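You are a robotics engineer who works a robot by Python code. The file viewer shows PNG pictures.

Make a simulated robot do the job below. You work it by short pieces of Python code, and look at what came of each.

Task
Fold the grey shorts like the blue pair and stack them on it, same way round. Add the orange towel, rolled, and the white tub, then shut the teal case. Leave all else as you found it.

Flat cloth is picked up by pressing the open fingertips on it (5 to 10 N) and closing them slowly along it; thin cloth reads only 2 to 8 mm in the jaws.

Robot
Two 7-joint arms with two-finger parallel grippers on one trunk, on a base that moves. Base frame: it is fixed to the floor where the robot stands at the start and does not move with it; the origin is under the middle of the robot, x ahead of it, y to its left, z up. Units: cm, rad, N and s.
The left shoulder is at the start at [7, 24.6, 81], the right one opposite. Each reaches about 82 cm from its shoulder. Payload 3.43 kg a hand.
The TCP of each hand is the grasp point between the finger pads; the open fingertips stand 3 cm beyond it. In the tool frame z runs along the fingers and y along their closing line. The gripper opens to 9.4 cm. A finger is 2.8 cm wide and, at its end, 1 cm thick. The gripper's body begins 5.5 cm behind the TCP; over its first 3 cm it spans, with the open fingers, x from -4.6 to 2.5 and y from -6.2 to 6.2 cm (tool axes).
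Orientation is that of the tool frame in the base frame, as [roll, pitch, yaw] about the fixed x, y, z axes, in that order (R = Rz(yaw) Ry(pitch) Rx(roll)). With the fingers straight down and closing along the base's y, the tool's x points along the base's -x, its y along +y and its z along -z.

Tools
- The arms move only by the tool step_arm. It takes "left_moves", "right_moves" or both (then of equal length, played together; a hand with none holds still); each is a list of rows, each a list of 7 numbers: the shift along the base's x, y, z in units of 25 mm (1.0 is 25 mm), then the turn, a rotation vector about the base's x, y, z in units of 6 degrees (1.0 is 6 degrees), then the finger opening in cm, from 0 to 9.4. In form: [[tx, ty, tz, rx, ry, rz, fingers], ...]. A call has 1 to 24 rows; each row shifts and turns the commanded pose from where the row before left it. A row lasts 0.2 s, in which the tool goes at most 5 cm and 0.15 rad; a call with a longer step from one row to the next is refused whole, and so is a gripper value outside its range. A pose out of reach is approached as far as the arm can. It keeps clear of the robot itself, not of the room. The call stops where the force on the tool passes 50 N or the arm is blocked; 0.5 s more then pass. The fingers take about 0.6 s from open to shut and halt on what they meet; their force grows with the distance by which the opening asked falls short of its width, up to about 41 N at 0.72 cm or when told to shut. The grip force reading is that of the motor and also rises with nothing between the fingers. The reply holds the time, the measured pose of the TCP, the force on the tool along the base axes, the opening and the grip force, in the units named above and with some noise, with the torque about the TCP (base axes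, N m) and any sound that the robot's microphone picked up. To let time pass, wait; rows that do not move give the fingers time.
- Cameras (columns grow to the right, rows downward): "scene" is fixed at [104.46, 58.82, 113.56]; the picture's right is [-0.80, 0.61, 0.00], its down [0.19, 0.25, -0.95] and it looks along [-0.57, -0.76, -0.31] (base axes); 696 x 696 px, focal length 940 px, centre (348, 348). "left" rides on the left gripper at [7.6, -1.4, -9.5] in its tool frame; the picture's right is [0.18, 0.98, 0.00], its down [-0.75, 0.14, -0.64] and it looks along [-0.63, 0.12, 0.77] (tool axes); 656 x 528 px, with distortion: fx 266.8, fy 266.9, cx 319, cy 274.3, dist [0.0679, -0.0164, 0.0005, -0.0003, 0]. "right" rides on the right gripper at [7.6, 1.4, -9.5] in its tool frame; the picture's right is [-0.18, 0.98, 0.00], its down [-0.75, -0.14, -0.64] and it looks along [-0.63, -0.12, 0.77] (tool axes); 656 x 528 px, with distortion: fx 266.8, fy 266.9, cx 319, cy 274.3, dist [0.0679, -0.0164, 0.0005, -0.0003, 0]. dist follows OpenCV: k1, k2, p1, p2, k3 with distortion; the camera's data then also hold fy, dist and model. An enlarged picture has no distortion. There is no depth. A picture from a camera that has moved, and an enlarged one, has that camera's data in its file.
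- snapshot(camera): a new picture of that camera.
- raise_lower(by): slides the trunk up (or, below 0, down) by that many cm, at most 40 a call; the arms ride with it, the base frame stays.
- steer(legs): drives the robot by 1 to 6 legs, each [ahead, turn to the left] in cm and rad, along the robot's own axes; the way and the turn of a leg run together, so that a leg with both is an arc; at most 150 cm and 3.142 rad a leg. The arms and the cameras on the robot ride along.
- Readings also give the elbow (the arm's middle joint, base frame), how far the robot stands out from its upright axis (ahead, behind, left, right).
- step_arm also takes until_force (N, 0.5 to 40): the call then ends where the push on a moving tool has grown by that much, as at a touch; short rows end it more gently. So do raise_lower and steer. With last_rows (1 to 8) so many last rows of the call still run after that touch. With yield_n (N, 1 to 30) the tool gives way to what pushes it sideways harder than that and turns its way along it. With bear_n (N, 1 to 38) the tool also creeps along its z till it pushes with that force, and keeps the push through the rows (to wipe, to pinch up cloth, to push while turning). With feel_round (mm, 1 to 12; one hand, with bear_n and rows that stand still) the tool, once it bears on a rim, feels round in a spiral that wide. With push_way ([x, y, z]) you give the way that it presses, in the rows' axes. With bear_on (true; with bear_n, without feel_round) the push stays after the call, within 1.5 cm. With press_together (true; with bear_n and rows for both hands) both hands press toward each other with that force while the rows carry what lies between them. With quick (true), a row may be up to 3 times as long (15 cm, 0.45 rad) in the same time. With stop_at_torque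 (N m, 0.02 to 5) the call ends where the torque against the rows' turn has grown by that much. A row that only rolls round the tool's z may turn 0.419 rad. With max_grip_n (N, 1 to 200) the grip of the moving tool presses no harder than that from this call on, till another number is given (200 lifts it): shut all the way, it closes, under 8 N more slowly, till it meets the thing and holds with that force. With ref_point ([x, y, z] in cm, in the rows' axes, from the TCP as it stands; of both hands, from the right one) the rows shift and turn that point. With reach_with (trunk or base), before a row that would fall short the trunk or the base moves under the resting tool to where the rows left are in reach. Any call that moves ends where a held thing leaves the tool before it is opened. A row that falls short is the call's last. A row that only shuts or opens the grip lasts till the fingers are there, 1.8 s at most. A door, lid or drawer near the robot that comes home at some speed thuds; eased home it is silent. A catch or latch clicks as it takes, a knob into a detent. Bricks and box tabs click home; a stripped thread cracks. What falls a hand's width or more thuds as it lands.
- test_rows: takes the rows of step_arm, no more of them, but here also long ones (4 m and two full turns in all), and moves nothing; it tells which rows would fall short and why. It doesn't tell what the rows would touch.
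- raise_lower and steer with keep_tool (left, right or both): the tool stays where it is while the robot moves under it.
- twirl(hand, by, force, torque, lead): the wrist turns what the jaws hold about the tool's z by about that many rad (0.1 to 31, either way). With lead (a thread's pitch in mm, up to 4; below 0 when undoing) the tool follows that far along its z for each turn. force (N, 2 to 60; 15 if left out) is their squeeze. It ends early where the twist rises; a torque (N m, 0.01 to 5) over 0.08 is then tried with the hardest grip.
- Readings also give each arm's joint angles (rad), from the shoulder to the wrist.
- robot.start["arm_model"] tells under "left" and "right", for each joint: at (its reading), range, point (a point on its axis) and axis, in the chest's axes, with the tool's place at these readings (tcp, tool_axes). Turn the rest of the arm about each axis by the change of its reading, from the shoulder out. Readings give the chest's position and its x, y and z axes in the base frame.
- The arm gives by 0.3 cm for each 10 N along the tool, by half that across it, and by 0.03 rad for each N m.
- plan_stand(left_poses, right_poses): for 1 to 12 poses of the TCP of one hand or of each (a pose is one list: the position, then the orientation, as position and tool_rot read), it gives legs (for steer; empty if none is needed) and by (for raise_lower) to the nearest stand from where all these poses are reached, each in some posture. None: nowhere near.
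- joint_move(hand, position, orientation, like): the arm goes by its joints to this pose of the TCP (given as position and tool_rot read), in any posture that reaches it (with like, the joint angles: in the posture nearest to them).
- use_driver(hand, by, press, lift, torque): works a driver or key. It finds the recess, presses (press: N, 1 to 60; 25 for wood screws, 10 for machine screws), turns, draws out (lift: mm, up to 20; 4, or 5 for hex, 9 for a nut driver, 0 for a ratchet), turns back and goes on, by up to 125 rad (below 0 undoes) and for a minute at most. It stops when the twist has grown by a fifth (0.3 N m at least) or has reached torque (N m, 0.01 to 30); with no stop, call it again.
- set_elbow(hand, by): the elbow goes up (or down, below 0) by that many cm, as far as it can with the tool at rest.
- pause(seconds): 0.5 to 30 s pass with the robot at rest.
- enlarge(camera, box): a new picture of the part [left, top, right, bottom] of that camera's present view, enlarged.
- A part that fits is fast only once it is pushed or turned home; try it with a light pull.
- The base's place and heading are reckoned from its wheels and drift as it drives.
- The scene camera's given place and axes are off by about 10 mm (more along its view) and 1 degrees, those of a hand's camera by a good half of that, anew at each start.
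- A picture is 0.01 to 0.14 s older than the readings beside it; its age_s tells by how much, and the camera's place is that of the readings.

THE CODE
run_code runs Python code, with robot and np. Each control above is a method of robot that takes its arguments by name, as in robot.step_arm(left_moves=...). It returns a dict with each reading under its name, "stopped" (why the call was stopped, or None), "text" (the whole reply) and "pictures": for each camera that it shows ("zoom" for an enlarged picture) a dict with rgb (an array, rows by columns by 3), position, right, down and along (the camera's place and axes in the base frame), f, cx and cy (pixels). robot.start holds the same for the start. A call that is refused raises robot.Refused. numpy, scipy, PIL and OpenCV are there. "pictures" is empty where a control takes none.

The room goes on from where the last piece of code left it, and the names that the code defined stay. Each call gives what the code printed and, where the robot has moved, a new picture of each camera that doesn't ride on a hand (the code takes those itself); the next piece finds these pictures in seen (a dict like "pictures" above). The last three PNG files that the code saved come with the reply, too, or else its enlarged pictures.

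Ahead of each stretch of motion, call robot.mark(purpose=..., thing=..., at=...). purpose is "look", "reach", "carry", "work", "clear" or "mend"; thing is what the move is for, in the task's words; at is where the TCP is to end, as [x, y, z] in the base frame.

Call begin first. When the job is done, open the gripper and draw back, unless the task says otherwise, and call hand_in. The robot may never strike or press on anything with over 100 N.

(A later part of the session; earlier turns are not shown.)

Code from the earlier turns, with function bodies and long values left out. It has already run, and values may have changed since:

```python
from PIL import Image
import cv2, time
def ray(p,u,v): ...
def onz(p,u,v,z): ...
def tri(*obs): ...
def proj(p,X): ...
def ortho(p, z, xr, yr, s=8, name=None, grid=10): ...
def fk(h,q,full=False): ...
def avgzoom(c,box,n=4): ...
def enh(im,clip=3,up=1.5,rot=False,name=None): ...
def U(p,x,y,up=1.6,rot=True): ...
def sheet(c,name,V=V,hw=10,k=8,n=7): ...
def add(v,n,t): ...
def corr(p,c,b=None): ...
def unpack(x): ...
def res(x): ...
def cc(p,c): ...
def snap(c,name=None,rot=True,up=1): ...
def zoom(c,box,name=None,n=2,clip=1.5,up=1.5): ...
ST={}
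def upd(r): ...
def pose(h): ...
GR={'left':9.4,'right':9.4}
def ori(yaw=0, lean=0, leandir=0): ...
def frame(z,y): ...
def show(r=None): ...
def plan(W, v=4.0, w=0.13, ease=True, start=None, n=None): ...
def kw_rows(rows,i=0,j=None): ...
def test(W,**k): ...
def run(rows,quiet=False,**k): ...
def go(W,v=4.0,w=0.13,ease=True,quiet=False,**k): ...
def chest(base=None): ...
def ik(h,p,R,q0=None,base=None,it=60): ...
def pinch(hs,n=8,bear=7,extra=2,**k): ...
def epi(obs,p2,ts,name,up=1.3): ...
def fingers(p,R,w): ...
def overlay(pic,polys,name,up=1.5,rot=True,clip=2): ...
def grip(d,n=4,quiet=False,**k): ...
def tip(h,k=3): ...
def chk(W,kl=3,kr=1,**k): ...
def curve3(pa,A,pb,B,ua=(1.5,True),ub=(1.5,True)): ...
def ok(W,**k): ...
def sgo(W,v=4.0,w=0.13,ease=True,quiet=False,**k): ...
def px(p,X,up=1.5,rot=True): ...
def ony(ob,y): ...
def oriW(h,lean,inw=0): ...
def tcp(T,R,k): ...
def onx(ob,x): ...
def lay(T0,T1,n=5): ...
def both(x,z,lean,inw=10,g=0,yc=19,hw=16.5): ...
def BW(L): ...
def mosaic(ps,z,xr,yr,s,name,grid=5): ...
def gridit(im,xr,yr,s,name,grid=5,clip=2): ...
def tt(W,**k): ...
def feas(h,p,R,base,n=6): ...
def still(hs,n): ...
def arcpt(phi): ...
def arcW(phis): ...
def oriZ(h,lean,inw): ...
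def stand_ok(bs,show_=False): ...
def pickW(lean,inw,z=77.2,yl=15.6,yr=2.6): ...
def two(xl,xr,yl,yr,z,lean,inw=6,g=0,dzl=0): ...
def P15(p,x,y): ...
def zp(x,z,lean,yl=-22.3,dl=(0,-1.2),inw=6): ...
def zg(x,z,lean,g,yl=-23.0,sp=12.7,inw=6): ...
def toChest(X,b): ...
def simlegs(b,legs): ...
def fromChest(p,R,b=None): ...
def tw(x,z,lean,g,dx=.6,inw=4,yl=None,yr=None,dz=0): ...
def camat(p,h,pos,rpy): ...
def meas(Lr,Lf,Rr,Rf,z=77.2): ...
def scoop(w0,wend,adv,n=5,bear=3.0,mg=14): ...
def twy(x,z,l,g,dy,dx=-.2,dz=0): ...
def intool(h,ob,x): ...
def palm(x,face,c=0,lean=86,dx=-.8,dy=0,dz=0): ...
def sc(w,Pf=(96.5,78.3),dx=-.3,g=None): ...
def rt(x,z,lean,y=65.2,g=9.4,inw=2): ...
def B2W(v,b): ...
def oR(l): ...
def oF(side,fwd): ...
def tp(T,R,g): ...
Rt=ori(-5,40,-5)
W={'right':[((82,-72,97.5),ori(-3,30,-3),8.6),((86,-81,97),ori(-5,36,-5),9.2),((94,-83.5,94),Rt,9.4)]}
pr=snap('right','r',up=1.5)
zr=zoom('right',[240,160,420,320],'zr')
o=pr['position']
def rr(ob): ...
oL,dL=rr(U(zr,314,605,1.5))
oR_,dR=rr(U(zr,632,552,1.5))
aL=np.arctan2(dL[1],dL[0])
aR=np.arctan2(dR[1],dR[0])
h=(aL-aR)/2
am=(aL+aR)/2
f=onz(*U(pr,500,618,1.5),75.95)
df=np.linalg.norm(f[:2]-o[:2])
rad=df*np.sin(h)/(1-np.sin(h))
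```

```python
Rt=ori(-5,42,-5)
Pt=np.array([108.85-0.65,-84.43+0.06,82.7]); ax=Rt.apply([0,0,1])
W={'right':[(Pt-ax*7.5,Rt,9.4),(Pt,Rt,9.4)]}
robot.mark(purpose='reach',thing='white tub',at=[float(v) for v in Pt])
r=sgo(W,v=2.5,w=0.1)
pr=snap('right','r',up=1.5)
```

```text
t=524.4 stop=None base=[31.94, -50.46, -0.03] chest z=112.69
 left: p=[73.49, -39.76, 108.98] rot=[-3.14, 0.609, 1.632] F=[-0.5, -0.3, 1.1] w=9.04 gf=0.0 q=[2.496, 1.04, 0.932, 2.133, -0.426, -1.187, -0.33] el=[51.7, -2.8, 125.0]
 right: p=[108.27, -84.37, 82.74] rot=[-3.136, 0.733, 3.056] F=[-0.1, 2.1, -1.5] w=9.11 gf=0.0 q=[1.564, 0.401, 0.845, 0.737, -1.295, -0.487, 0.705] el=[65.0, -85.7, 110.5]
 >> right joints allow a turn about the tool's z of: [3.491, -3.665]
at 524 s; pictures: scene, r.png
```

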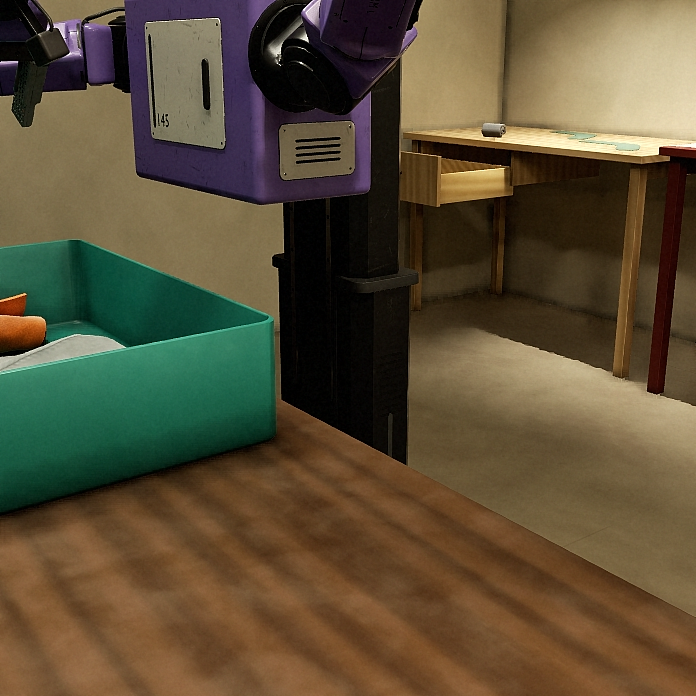

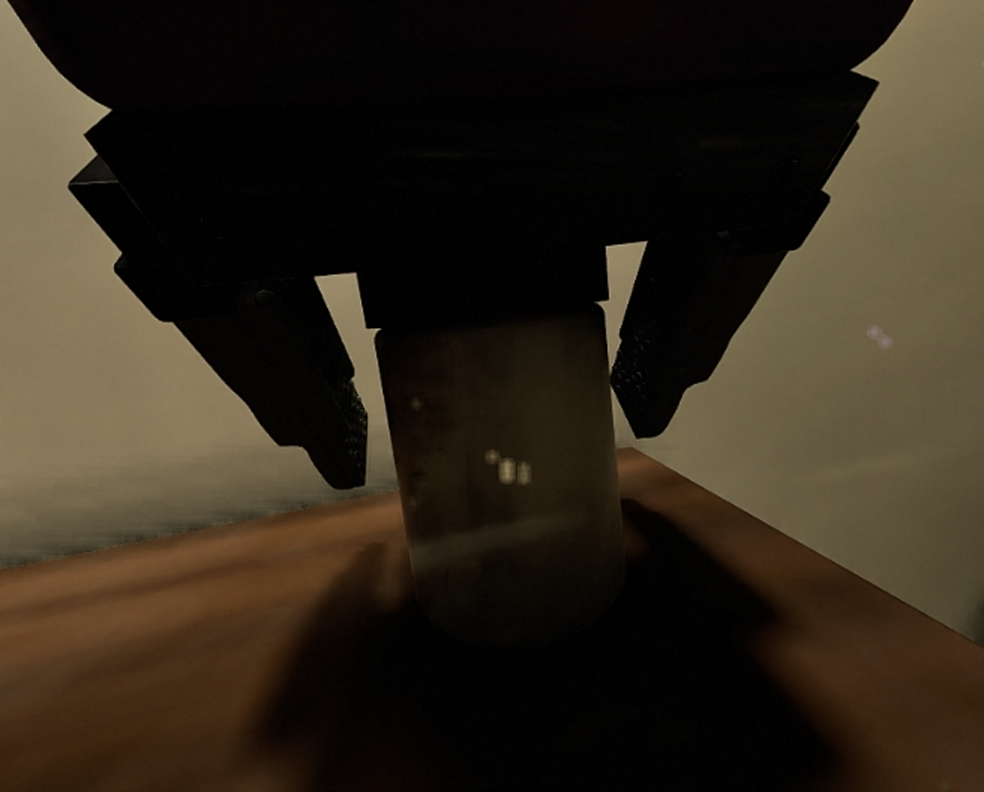

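```python
robot.mark(purpose='work',thing='white tub',at=[float(v) for v in Pt])
r=run({'right':np.array([[0,0,0,0,0,0,0.0]]*2)},False,max_grip_n=22)
Pg,Rg=pose('right'); Fg=np.array(ST['right_ft_force'])
pl=snap('left')
mosaic([pl],76.8,(52,92),(-70,-44),20,'m1',grid=2)
```

```text
t=525.8 stop=None base=[31.95, -50.46, -0.03] chest z=112.69
 left: p=[73.49, -39.75, 108.98] rot=[-3.14, 0.609, 1.632] F=[-0.3, -0.1, 1.1] w=9.04 gf=0.0 q=[2.496, 1.04, 0.932, 2.133, -0.426, -1.187, -0.33] el=[51.7, -2.8, 125.0]
 right: p=[108.31, -84.37, 82.7] rot=[-3.135, 0.733, 3.056] F=[-0.3, 2.3, -0.8] w=7.36 gf=19.5 q=[1.56, 0.4, 0.846, 0.73, -1.293, -0.487, 0.702] el=[65.1, -85.6, 110.4]
 >> right joints allow a turn about the tool's z of: [3.491, -3.665]
at 526 s; pictures: scene, m1.png
```

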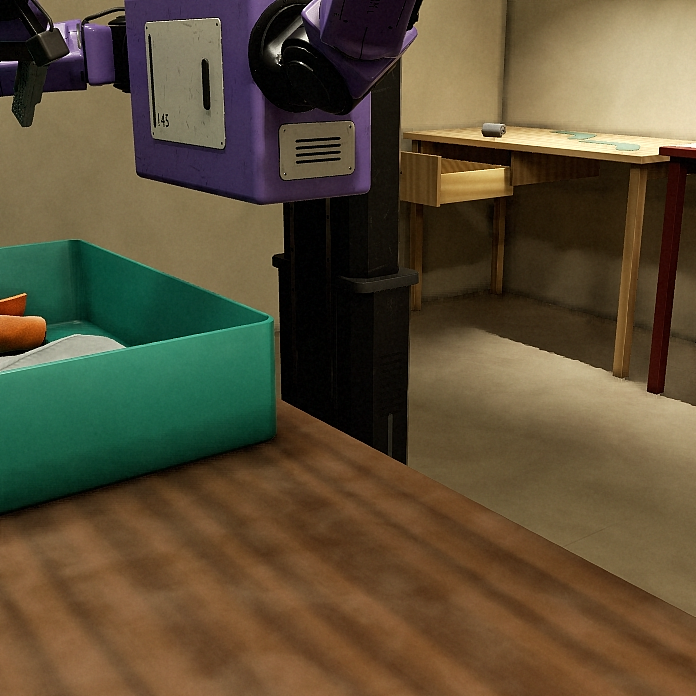

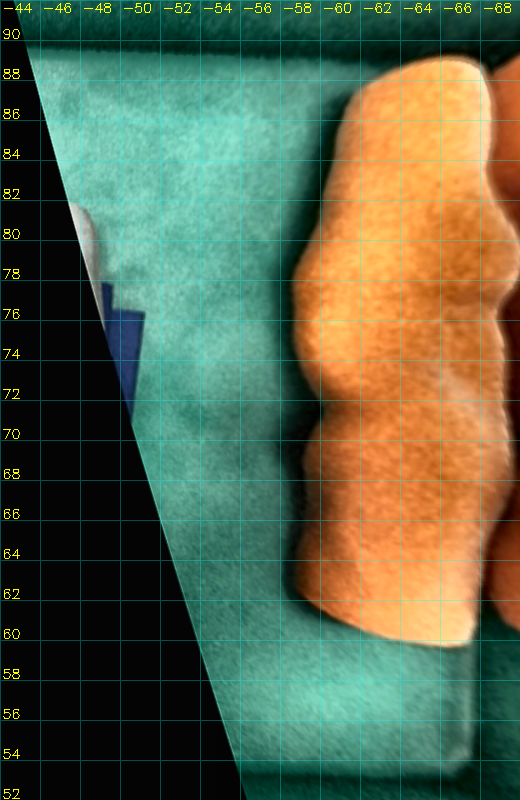

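```python
pr1=snap('right'); 
im=pr1['rgb'].astype(np.float32)/255; im=(im**0.45*255).astype(np.uint8)[::-1,::-1]
Image.fromarray(cv2.resize(np.ascontiguousarray(im),None,fx=1.5,fy=1.5,interpolation=cv2.INTER_CUBIC)).save('r.png')
def wedge(a,c):
    o,dL=ray(*a);_,dR=ray(*c);aL=np.arctan2(dL[1],dL[0]);aR=np.arctan2(dR[1],dR[0]);return o,(aL+aR)/2,(aL-aR)/2
for nm,a,c,a2,c2 in [('body',U(zr,314,605,1.5),U(zr,632,552,1.5),U(pr,376,340,1.5),U(pr,605,312,1.5)),('cap',U(zr,297,560,1.5),U(zr,634,510,1.5),U(pr,362,300,1.5),U(pr,607,275,1.5))]:
    o1,m1,h1=wedge(a,c);o2,m2,h2=wedge(a2,c2)
    from scipy.optimize import least_squares
    def f(v):
        e=[]
        for o,m,h in ((o1,m1,h1),(o2,m2,h2)):
            d=v[:2]-o[:2];e+=[np.arctan2(d[1],d[0])-m,np.arcsin(v[2]/np.linalg.norm(d))-h]
        return e
    s=least_squares(f,[108.8,-84.4,3.4]);print(nm,s.x,s.fun)
print(onx(U(pr,376,328,1.5),108),onx(U(pr,603,301,1.5),108))
```

```text
body [108.82311199 -84.42133145   3.39262942] [-7.78196612e-05 -3.98971698e-05  3.59764583e-05  1.80308243e-05]
cap [108.91654669 -84.40885632   3.57212698] [-8.33479901e-05 -4.01464217e-05  3.86916186e-05  1.81744037e-05]
[108.  -81.1  84.3] [108.  -87.8  84.3]
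at 526 s; pictures: r.png
```

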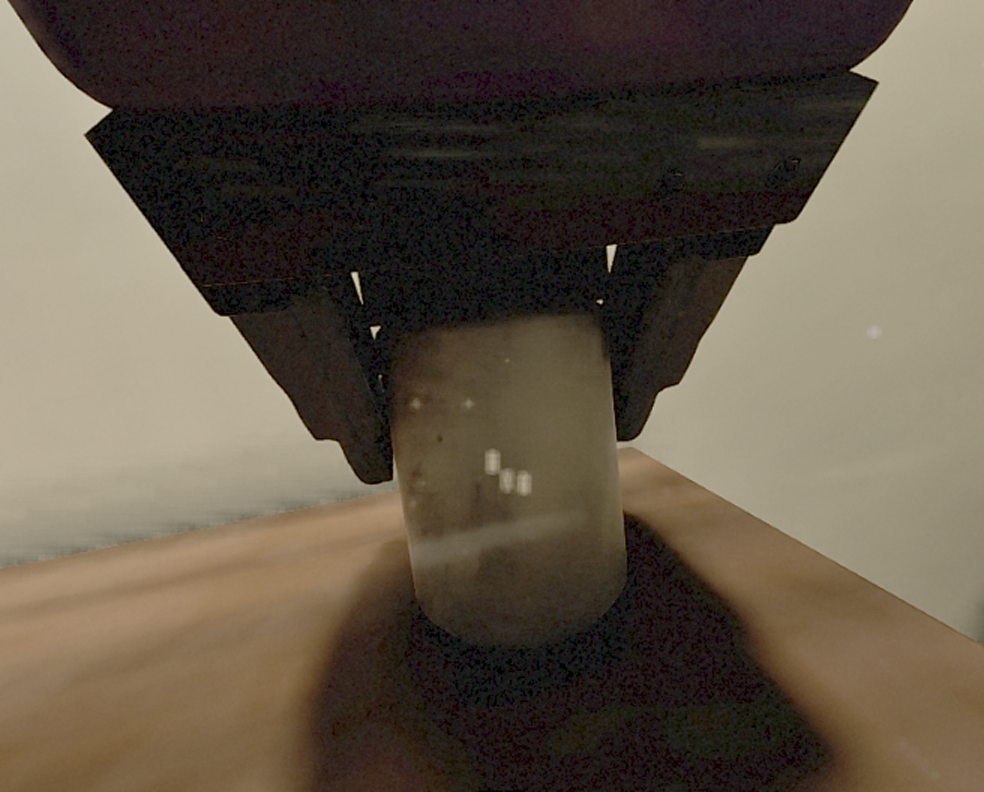

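```python
P2=Pg+np.array([-0.75,0.05,-0.75])
robot.mark(purpose='mend',thing='white tub',at=[float(v) for v in P2])
d=(P2-Pg)/2.5
rows=np.array([[0,0,0,0,0,0,8.4],[*(d/2),0,0,0,8.4],[*(d/2),0,0,0,8.4],[0,0,0,0,0,0,8.4],[0,0,0,0,0,0,0.0],[0,0,0,0,0,0,0.0]])
r=run({'right':rows},False,max_grip_n=22)
Pg,Rg=pose('right'); Fg=np.array(ST['right_ft_force'])
pr1=snap('right'); 
im=pr1['rgb'].astype(np.float32)/255; im=(im**0.5*255).astype(np.uint8)[::-1,::-1]
Image.fromarray(cv2.resize(np.ascontiguousarray(im),None,fx=1.5,fy=1.5,interpolation=cv2.INTER_CUBIC)).save('r.png')
```

```text
t=528.3 stop=None base=[31.94, -50.46, -0.03] chest z=112.69
 left: p=[73.48, -39.75, 108.97] rot=[-3.14, 0.609, 1.632] F=[-0.5, -0.1, 0.9] w=9.04 gf=0.1 q=[2.496, 1.04, 0.932, 2.133, -0.426, -1.187, -0.33] el=[51.7, -2.8, 125.0]
 right: p=[107.52, -84.32, 81.94] rot=[-3.133, 0.733, 3.058] F=[-0.7, 1.9, -0.9] w=7.13 gf=19.6 q=[1.585, 0.412, 0.789, 0.794, -1.347, -0.45, 0.782] el=[64.9, -86.0, 111.0]
 >> right joints allow a turn about the tool's z of: [3.491, -3.665]
at 528 s; pictures: scene, r.png
```

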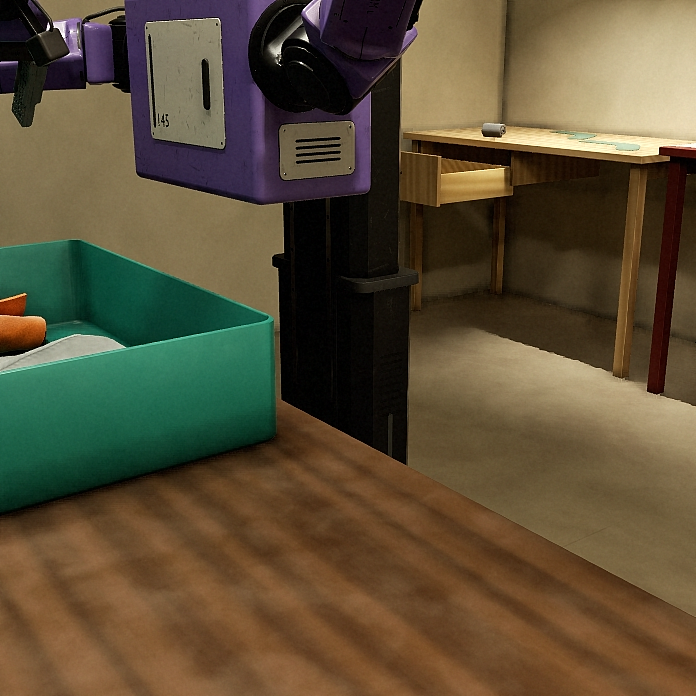

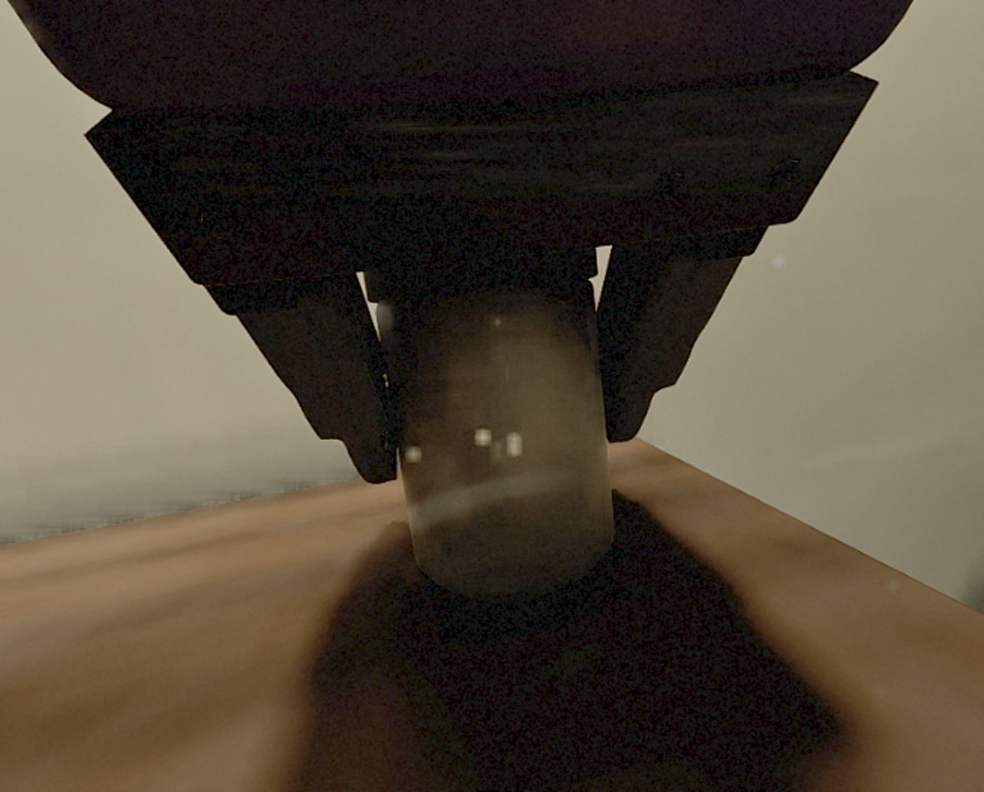

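```python
Pp=np.array([83.3-1.35,-54.6+0.1,Pg[2]+0.25])
W={'right':[(Pg+[-1.5,0.1,4.5],Rg,0.0),((94,-83,94),Rg,0.0),((83.5,-78,96.8),Rg,0.0),((80.5,-66,97),Rg,0.0),((81.3,-56,96.2),Rg,0.0),((Pp[0],Pp[1],91),Rg,0.0)]}
robot.mark(purpose='carry',thing='white tub',at=[float(v) for v in Pp])
r=sgo(W,v=3.2,w=0.1)
pl=snap('left','l',up=1.5); pr=snap('right','r',up=1.5)
```

```text
t=532.4 stop=stopped in row 16 (right hand): the held thing left the tool; the commanded pose is now the measured one base=[31.95, -50.46, -0.03] chest z=112.84
 left: p=[73.52, -39.77, 108.99] rot=[-3.14, 0.611, 1.634] F=[-0.5, -0.7, 0.7] w=9.04 gf=0.1 q=[2.494, 1.04, 0.93, 2.135, -0.428, -1.183, -0.332] el=[51.7, -2.9, 125.1]
 right: p=[80.69, -61.85, 96.94] rot=[-3.138, 0.731, 3.058] F=[-0.4, 2.1, -1.6] w=4.09 gf=0.1 q=[2.335, 0.449, 0.812, 2.21, -1.709, -1.185, 2.253] el=[58.4, -86.8, 130.1]
 >> right joints allow a turn about the tool's z of: [0.698, -5.411]
 >> heard: thud
 >> stopped in row 16 (right hand): the held thing left the tool; the commanded pose is now the measured one
at 534 s; pictures: scene, l.png, r.png
```

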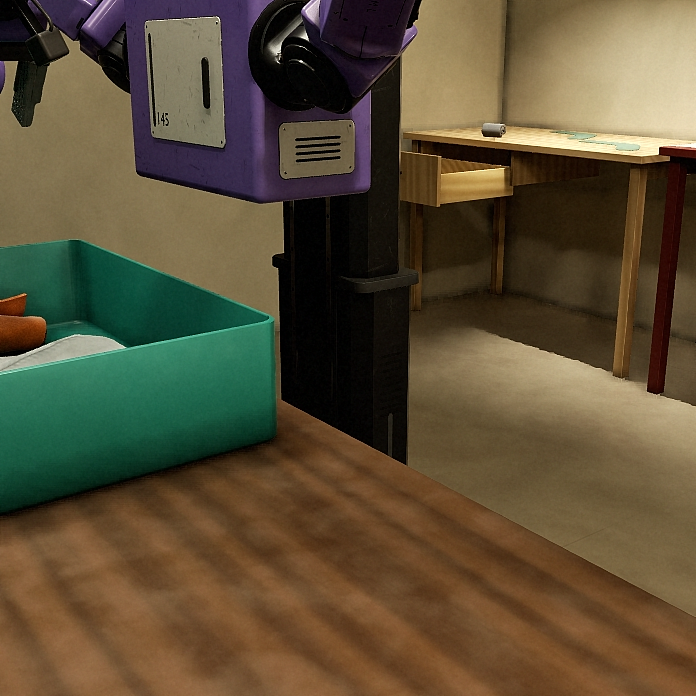

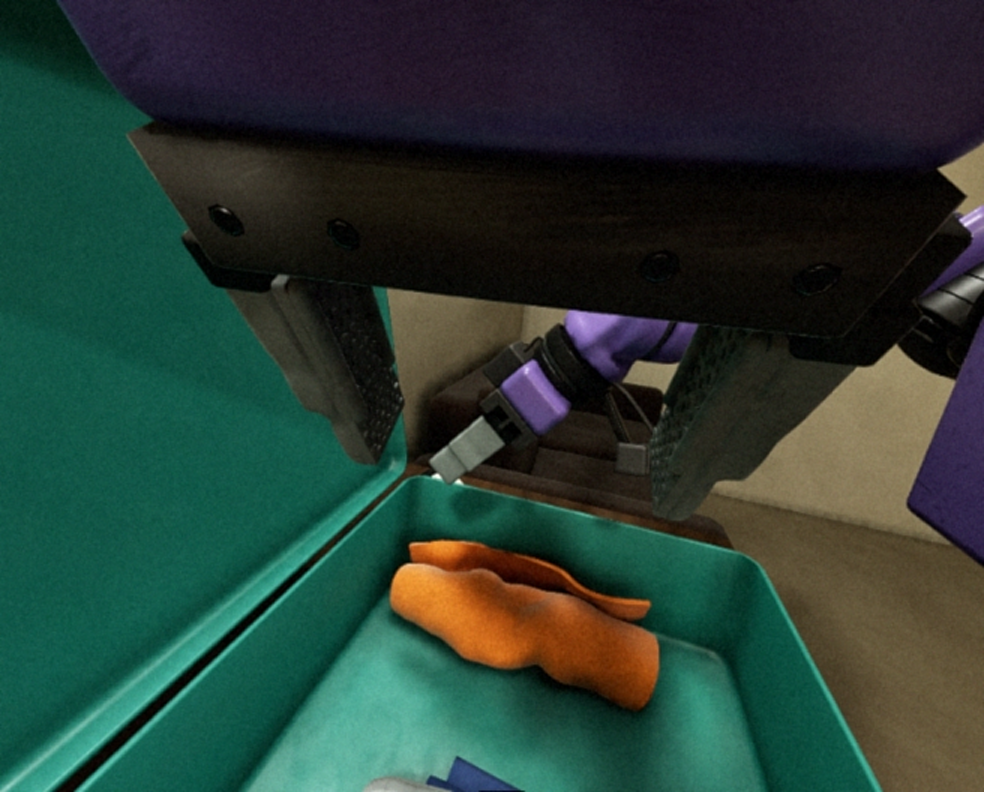

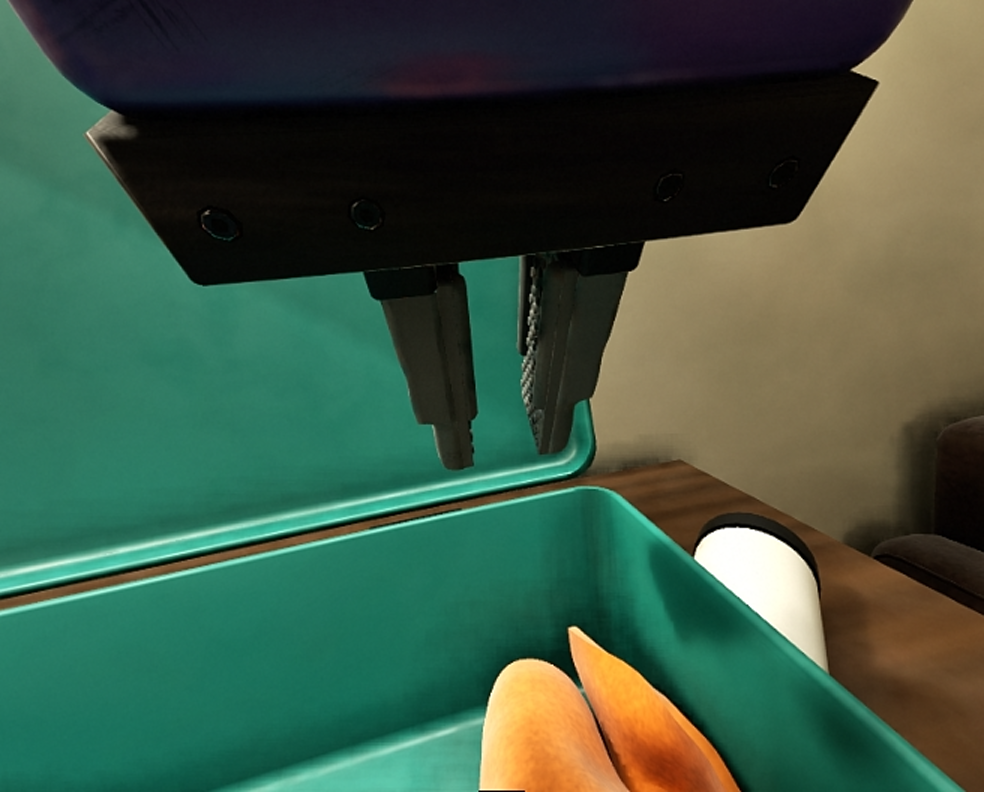

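```python
pA=pr
pr=snap('right','r',up=1.5); zr=zoom('right',[70,60,230,210],'zr')
print(pr['position'])
for nm,(x,y) in dict(capL=(695,555),capTop=(745,514),capR=(821,590),bodyR=(828,670)).items():
    print(nm,[np.round(onz(*U(pr,x,y,1.5),zz),1) for zz in (79.4,82.8)])
```

```text
[ 69.01670948 -59.50229833  98.33770421]
capL [array([ 93.6, -77.6,  79.4]), array([ 89.2, -74.3,  82.8])]
capTop [array([ 96.9, -85. ,  79.4]), array([ 91.9, -80.4,  82.8])]
capR [array([ 88. , -81.9,  79.4]), array([ 84.6, -77.9,  82.8])]
bodyR [array([ 83.7, -77.1,  79.4]), array([ 81. , -73.9,  82.8])]
at 534 s; pictures: r.png, zr.png
```

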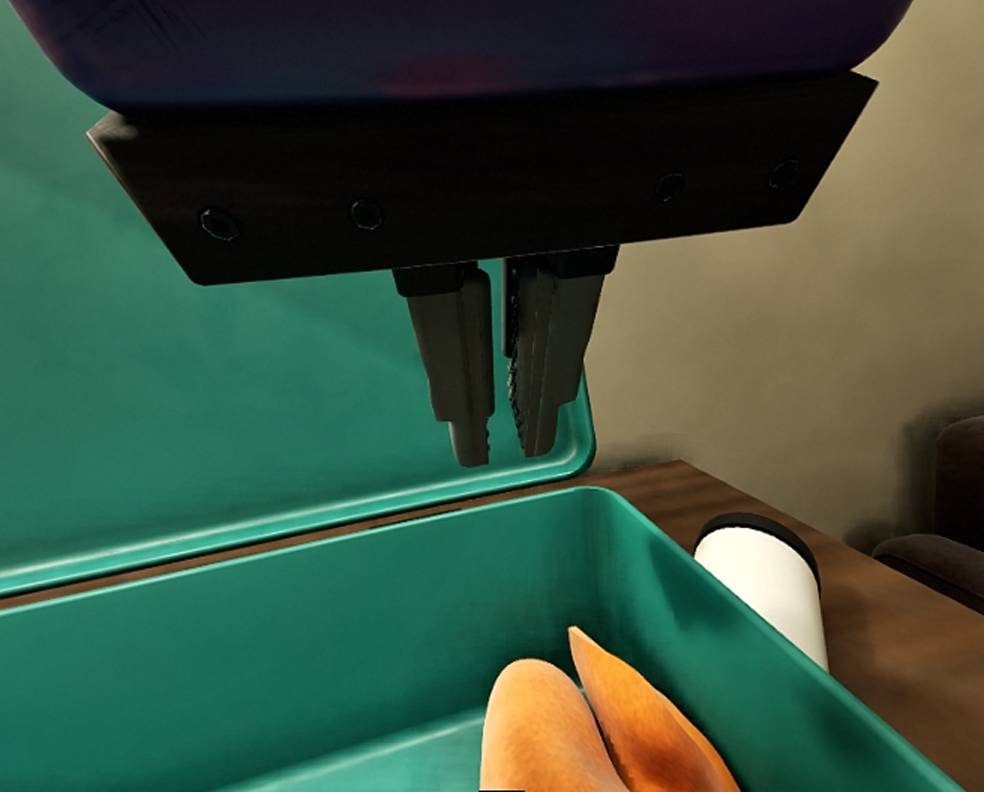

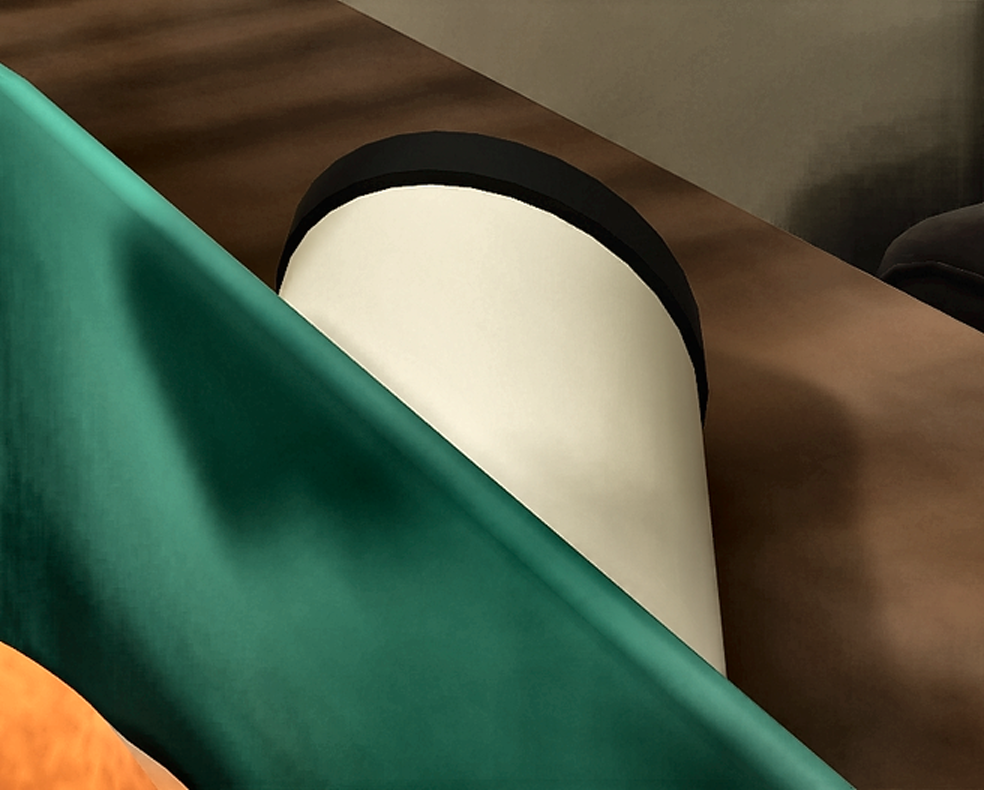

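```python
print([ (j['range']) for j in robot.start['arm_model']['right']['joints']] if 'joints' in robot.start['arm_model']['right'] else robot.start['arm_model']['right'].keys())
for B in [(31.95,-50.46,-0.03,112.8),(31.95,-50.46,-0.03,105),(37,-50.6,-0.03,112.8),(37,-50.6,-0.03,106)]:
  print(B)
  for l in (30,40,45):
    q,e,el=feas('right',np.array([89,-77.8,79.6]),ori(-48,-l,-48),B); print(' ',l,round(e,2),np.round(el,0),np.round(q,2))
    q,e,el=feas('right',np.array([83,-54.6,82.6]),ori(-5,90-l,-5),B); print('   place',90-l,round(e,2),np.round(el,0),np.round(q,2))
```

```text
dict_keys(['at', 'range', 'point', 'axis', 'slides', 'tcp', 'tool_axes'])
(31.95, -50.46, -0.03, 112.8)
  30 0.01 [ 65. -87. 110.] [ 1.52  0.46  0.93  0.74 -0.11 -1.72  1.38]
   place 60 0.0 [ 67. -74. 119.] [ 1.85 -0.02  0.69  1.89 -2.14 -1.54  2.93]
  40 0.19 [ 65. -81. 104.] [ 1.32  0.25  1.06  0.19  0.17 -2.19  1.46]
   place 50 0.0 [ 66. -75. 120.] [ 1.9   0.04  0.73  1.89 -2.06 -1.33  2.73]
  45 1.29 [ 65. -80. 102.] [ 1.4   0.28  0.58  0.33  0.63 -2.12  1.38]
   place 45 0.0 [ 66. -76. 121.] [ 1.91  0.07  0.75  1.88 -2.   -1.24  2.61]
(31.95, -50.46, -0.03, 105)
  30 0.0 [ 64. -89. 107.] [ 1.73  0.53  0.87  0.91 -0.05 -1.79  1.49]
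   place 60 0.0 [ 65. -76. 117.] [ 2.07  0.05  0.77  2.03 -2.01 -1.49  2.83]
  40 0.02 [ 65. -86. 104.] [ 1.6   0.44  0.91  0.65  0.22 -2.08  1.54]
   place 50 0.01 [ 64. -77. 118.] [ 2.1   0.12  0.81  2.   -1.9  -1.31  2.61]
  45 0.02 [ 66. -84. 102.] [ 1.51  0.36  0.95  0.43  0.41 -2.31  1.64]
   place 45 0.0 [ 64. -78. 118.] [ 2.11  0.14  0.83  1.98 -1.82 -1.24  2.49]
(37, -50.6, -0.03, 112.8)
  30 0.03 [ 67. -92. 113.] [ 1.66  0.65  0.85  1.16 -0.25 -1.5   1.39]
   place 60 0.0 [ 72. -77. 115.] [ 1.71  0.1   0.81  2.02 -2.13 -1.83  2.97]
  40 0.0 [ 68. -90. 111.] [ 1.56  0.59  0.89  0.95 -0.   -1.73  1.37]
   place 50 0.01 [ 71. -74. 121.] [ 1.93  0.    0.73  2.03 -2.01 -1.46  2.89]
  45 0.0 [ 69. -89. 109.] [ 1.5   0.55  0.91  0.83  0.13 -1.87  1.39]
   place 45 0.0 [ 71. -75. 121.] [ 1.95  0.04  0.75  2.03 -1.97 -1.36  2.78]
(37, -50.6, -0.03, 106)
  30 0.0 [ 66. -93. 110.] [ 1.84  0.69  0.81  1.27 -0.18 -1.59  1.49]
   place 60 0.02 [ 70. -76. 117.] [ 2.02  0.06  0.82  2.15 -1.96 -1.7   2.97]
  40 0.0 [ 67. -92. 108.] [ 1.74  0.65  0.84  1.1   0.05 -1.79  1.47]
   place 50 0.0 [ 69. -76. 120.] [ 2.12  0.07  0.82  2.14 -1.88 -1.42  2.79]
  45 0.02 [ 68. -91. 107.] [ 1.69  0.62  0.85  1.    0.17 -1.91  1.49]
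   place 45 0.01 [ 69. -77. 120.] [ 2.13  0.11  0.83  2.13 -1.82 -1.33  2.67]
at 534 s; pictures: none, as the robot has not moved
```

```python
print(robot.start['arm_model']['right']['range'])
W={'right':[((81,-72,98),ori(-20,22,-20),5.0),((84,-80,97),ori(-38,-8,-38),8.5),((88,-82.5,93),ori(-48,-30,-48),9.4)]}
robot.mark(purpose='mend',thing='white tub',at=[89,-78,79.6])
GR['right']=0.5
r=sgo(W,v=3.0,w=0.12,max_grip_n=200)
prA=snap('right','rA',up=1.5)
r=robot.steer(legs=[[5,0]]); upd(r); show(r)
pr=snap('right','r',up=1.5)
```

```text
[[-1.15192, 2.96706], [-0.40143, 2.56563], [-2.56563, 2.56563], [0.03491, 2.51327], [-2.86234, 2.86234], [-2.86234, 2.86234], [-3.00197, 3.00197]]
t=537.4 stop=None base=[31.94, -50.46, -0.03] chest z=112.85
 left: p=[73.49, -39.79, 108.99] rot=[-3.14, 0.609, 1.632] F=[-1.3, -0.7, 0.7] w=9.04 gf=0.1 q=[2.494, 1.04, 0.93, 2.135, -0.429, -1.182, -0.332] el=[51.7, -2.9, 125.1]
 right: p=[87.98, -82.51, 92.98] rot=[-3.14, -0.52, 2.302] F=[-0.6, -1.4, 1.2] w=9.37 gf=0.1 q=[1.881, 0.593, 0.759, 0.948, 0.066, -1.909, 1.497] el=[62.0, -90.7, 118.5]
 >> right joints allow a turn about the tool's z of: [1.745, -5.411]
t=538.8 stop=None base=[36.96, -50.92, -0.034] chest z=112.84
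 left: p=[78.95, -40.02, 108.84] rot=[-3.135, 0.609, 1.634] F=[-0.7, -0.1, 0.9] w=9.04 gf=0.1 q=[2.494, 1.04, 0.93, 2.135, -0.429, -1.182, -0.332] el=[56.9, -3.0, 125.11]
 right: p=[93.33, -82.77, 92.78] rot=[-3.142, -0.527, 2.302] F=[0.1, -1.3, 1.0] w=9.37 gf=0.1 q=[1.88, 0.593, 0.759, 0.946, 0.072, -1.911, 1.496] el=[67.1, -91.0, 118.5]
at 539 s; pictures: scene, rA.png, r.png
```

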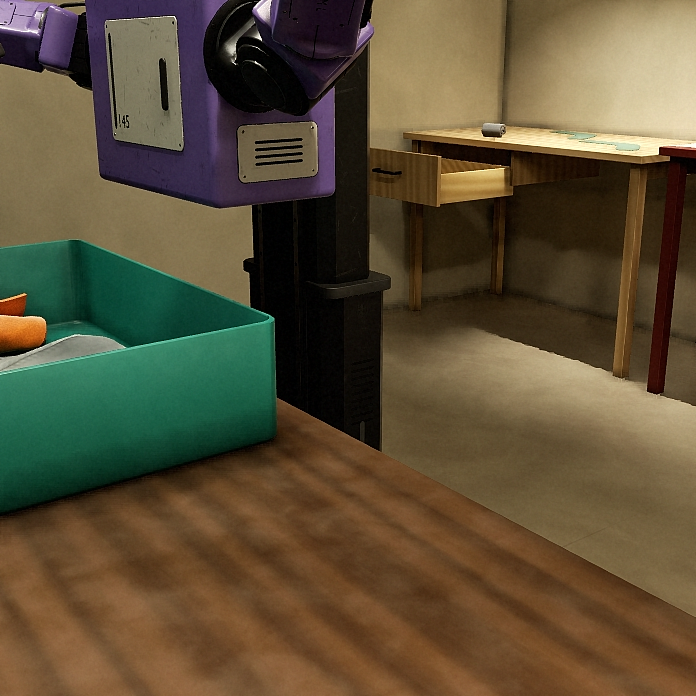

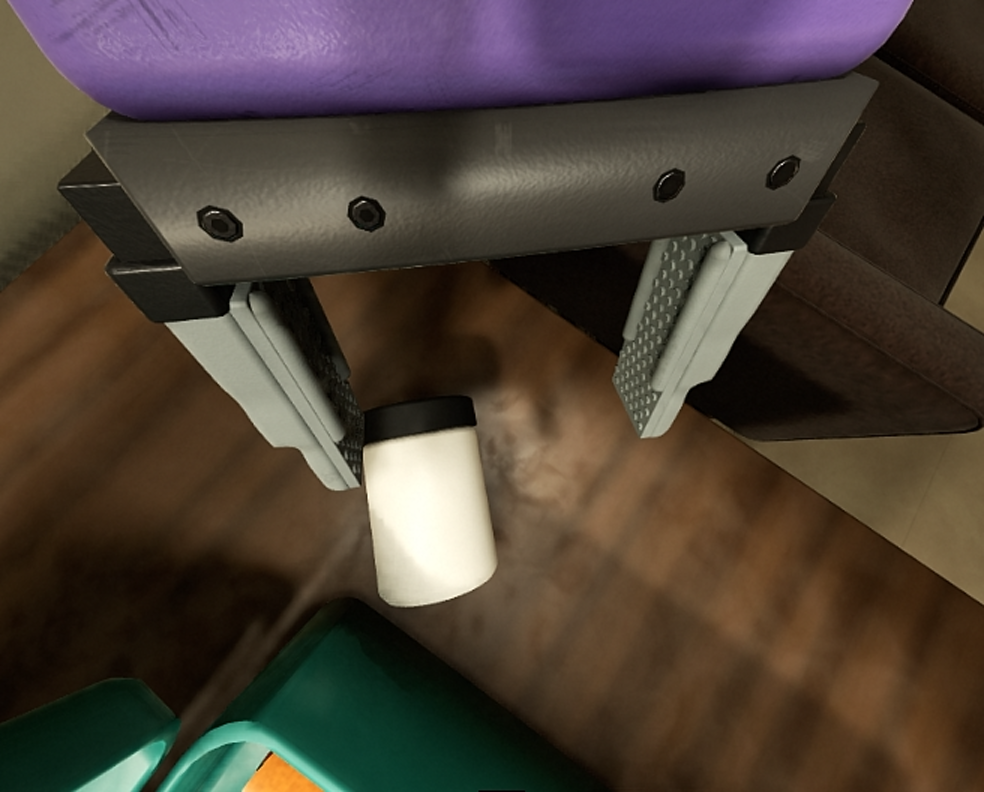

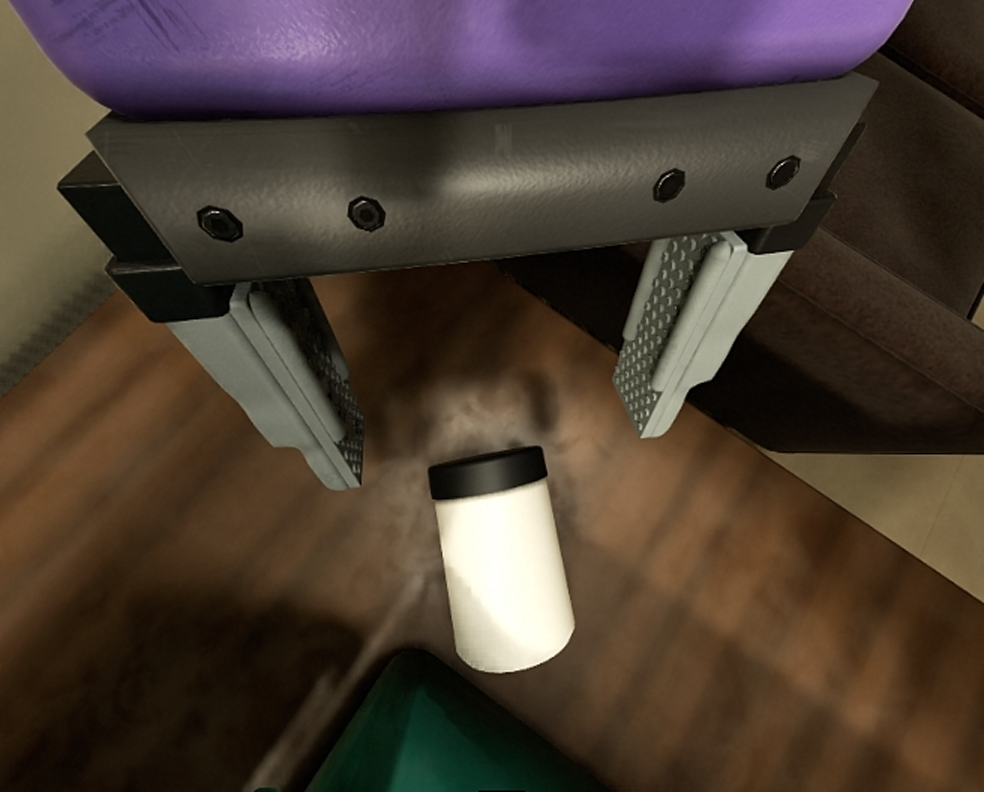

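```python
zr=zoom('right',[240,50,400,250],'zr')
pts=dict(capTL=(429,468),capTR=(542,448),capBL=(432,500),capBR=(547,476),baseL=(457,655),baseR=(574,626))
Q={k:onz(*U(pr,*v,1.5),79.45) for k,v in pts.items()}
for k,v in Q.items(): print(k,np.round(v,2))
top=(Q['capTL']+Q['capTR'])/2; bot=(Q['baseL']+Q['baseR'])/2
a=top-bot; print(top,bot,np.linalg.norm(a),np.degrees(np.arctan2(a[1],a[0])))
print('case corner',np.round(onz(*U(pr,412,650,1.5),76.3),1),np.round(onz(*U(pr,610,790,1.5),76.3),1))
print('A',[np.round(onz(*U(prA,*v,1.5),79.45),2) for v in [(471,397),(476,426),(496,565),(380,595)]])
print('rimA',np.round(onz(*U(prA,235,722,1.5),88),1),'lid',np.round(onz(*U(prA,180,722,1.5),89),1))
print(ST['right_ft_force'])
```

```text
capTL [ 93.98 -78.21  79.45]
capTR [ 88.81 -82.95  79.45]
capBL [ 92.78 -76.8   79.45]
capBR [ 87.66 -81.68  79.45]
baseL [ 86.97 -70.9   79.45]
baseR [ 82.04 -75.47  79.45]
[ 91.39277874 -80.58172176  79.45      ] [ 84.50522606 -73.18445254  79.45      ] 10.107322783422644 -47.04358314441032
case corner [ 88.8 -68.6  76.3] [ 74.5 -68.6  76.3]
A [array([ 89.  , -82.98,  79.45]), array([ 87.73, -81.63,  79.45]), array([ 82.28, -75.57,  79.45]), array([ 87.01, -70.94,  79.45])]
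rimA [ 88.9 -68.5  88. ] lid [ 90.2 -68.5  89. ]
[0.1, -1.3, 1.0]
at 539 s; pictures: zr.png
```

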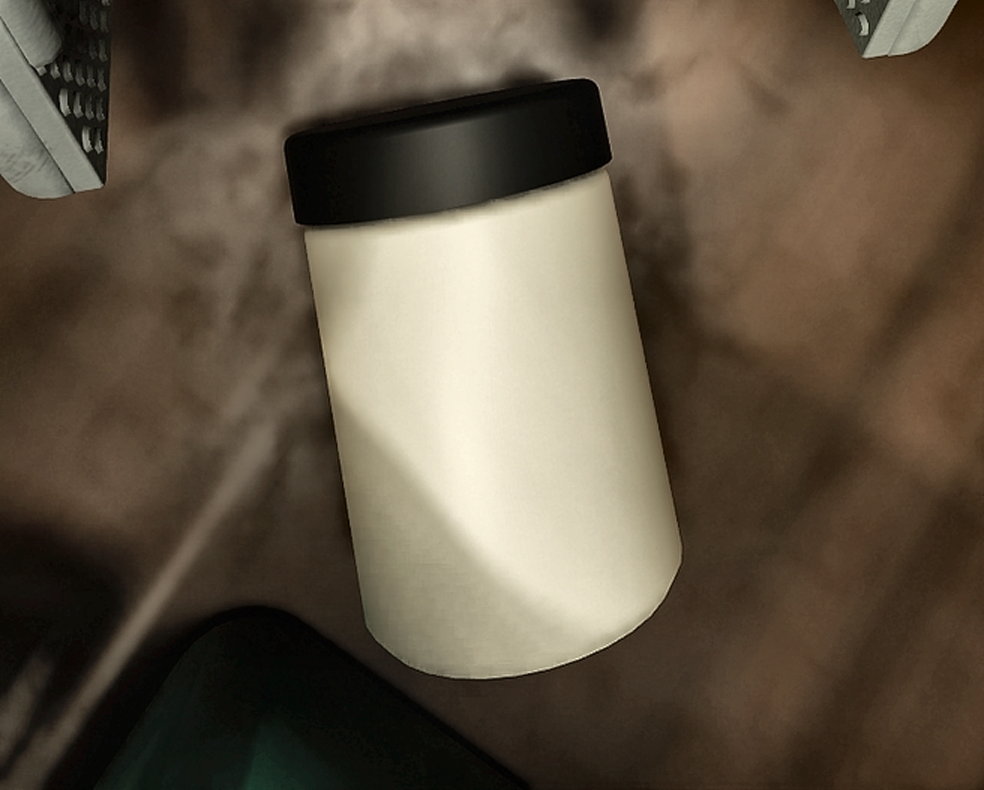

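```python
hd=-47.0; av=np.array([np.cos(np.radians(hd)),np.sin(np.radians(hd)),0])
Rk=ori(hd,-38,hd); ax=Rk.apply([0,0,1])
Pk=np.array([84.53,-73.2,79.85])+5.85*av
W={'right':[(Pk-ax*6.5,Rk,9.4),(Pk,Rk,9.4)]}
robot.mark(purpose='mend',thing='white tub',at=[float(v) for v in Pk])
r=sgo(W,v=2.0,w=0.08)
pr=snap('right','r',up=1.5)
```

```text
t=541.2 stop=None base=[36.94, -50.92, -0.034] chest z=112.85
 left: p=[78.6, -40.01, 109.0] rot=[-3.14, 0.609, 1.632] F=[-0.9, -0.2, 0.8] w=9.04 gf=0.0 q=[2.494, 1.04, 0.93, 2.135, -0.429, -1.182, -0.332] el=[56.8, -3.0, 125.1]
 right: p=[88.22, -77.46, 80.07] rot=[3.14, -0.658, 2.323] F=[-0.4, -2.1, 1.9] w=9.37 gf=0.1 q=[1.653, 0.576, 0.766, 1.051, 0.005, -1.63, 1.323] el=[67.89, -90.6, 112.8]
 >> right joints allow a turn about the tool's z of: [1.92, -5.061]
at 541 s; pictures: scene, r.png
```

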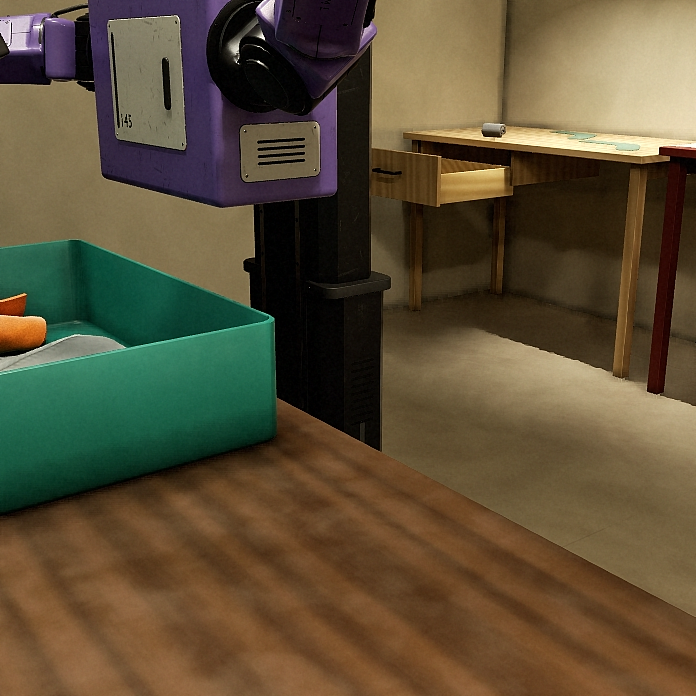

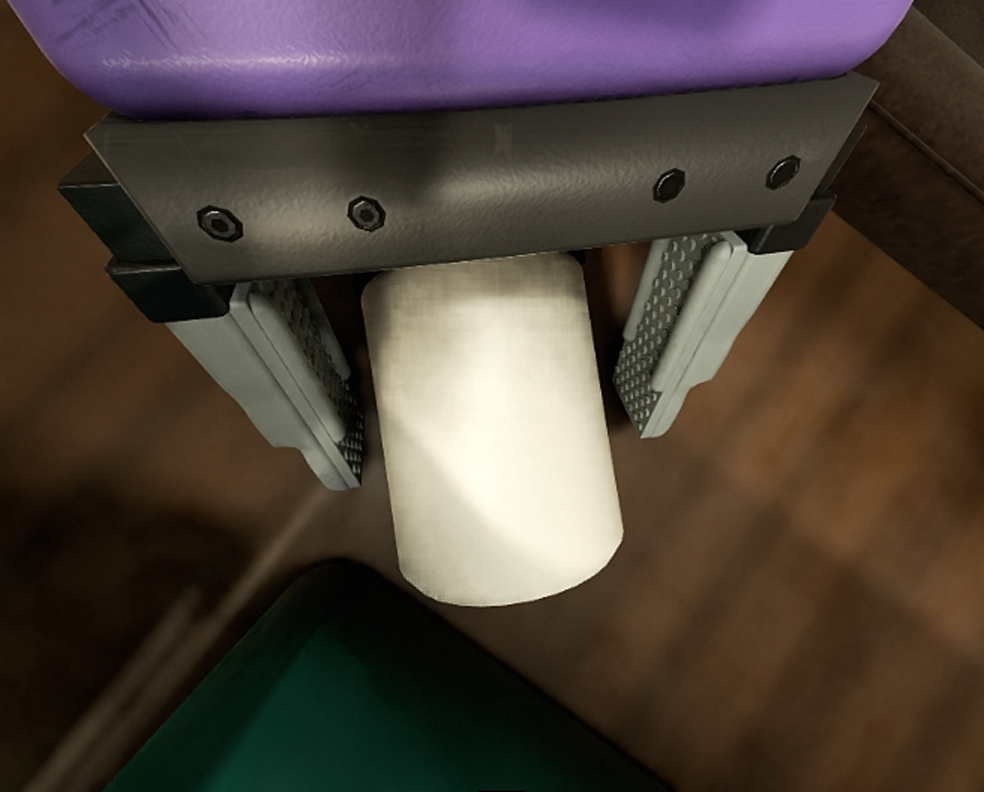

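```python
F0=np.array(ST['right_ft_force']);M0=np.array(ST['right_moment'])
rows=np.array([[0.06,0,-0.12,0,0,0,8.6],[0,0,0,0,0,0,0.0],[0,0,0,0,0,0,0.0]])
r=run({'right':rows},False,max_grip_n=32)
pG=snap('right'); Pk,Rk=pose('right'); print(GR)
robot.mark(purpose='carry',thing='white tub',at=[82.5,-54.5,82])
r=sgo({'right':[(Pk+[0.3,-0.8,4],Rk,0.0)]},v=1.5)
pr=snap('right','r',up=1.5)
print(np.array(ST['right_ft_force'])-F0,np.array(ST['right_moment'])-M0)
Image.fromarray(np.hstack([pG['rgb'][::-1,::-1][120:450,180:480],pr['rgb'][::-1,::-1][120:450,180:480]])).resize((1200,660)).save('c.png')
```

```text
t=542.3 stop=None base=[36.94, -50.92, -0.034] chest z=112.85
 left: p=[78.56, -39.99, 109.01] rot=[-3.14, 0.611, 1.63] F=[-0.8, -0.1, 0.9] w=9.04 gf=0.0 q=[2.494, 1.04, 0.93, 2.135, -0.429, -1.182, -0.332] el=[56.8, -3.0, 125.1]
 right: p=[88.38, -77.45, 79.82] rot=[3.138, -0.658, 2.323] F=[-0.8, -2.4, 4.5] w=7.1 gf=31.4 q=[1.641, 0.567, 0.768, 1.03, 0.01, -1.635, 1.316] el=[68.1, -90.3, 112.5]
 >> right joints allow a turn about the tool's z of: [1.92, -5.061]
{'left': 9.0, 'right': 0.0}
t=543.8 stop=None base=[36.94, -50.92, -0.034] chest z=112.85
 left: p=[78.63, -40.02, 108.99] rot=[-3.14, 0.609, 1.632] F=[-0.8, -1.0, 0.5] w=9.04 gf=0.2 q=[2.494, 1.04, 0.93, 2.135, -0.429, -1.183, -0.332] el=[56.8, -3.1, 125.1]
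 right: p=[88.72, -78.31, 83.75] rot=[3.14, -0.658, 2.323] F=[0.0, -1.4, -0.6] w=7.1 gf=31.0 q=[1.738, 0.602, 0.747, 1.084, 0.044, -1.7, 1.37] el=[67.4, -91.2, 114.9]
 >> right joints allow a turn about the tool's z of: [1.92, -5.236]
[ 0.4  0.7 -2.5] [-0.03  0.07  0.04]
at 544 s; pictures: scene, r.png, c.png
```

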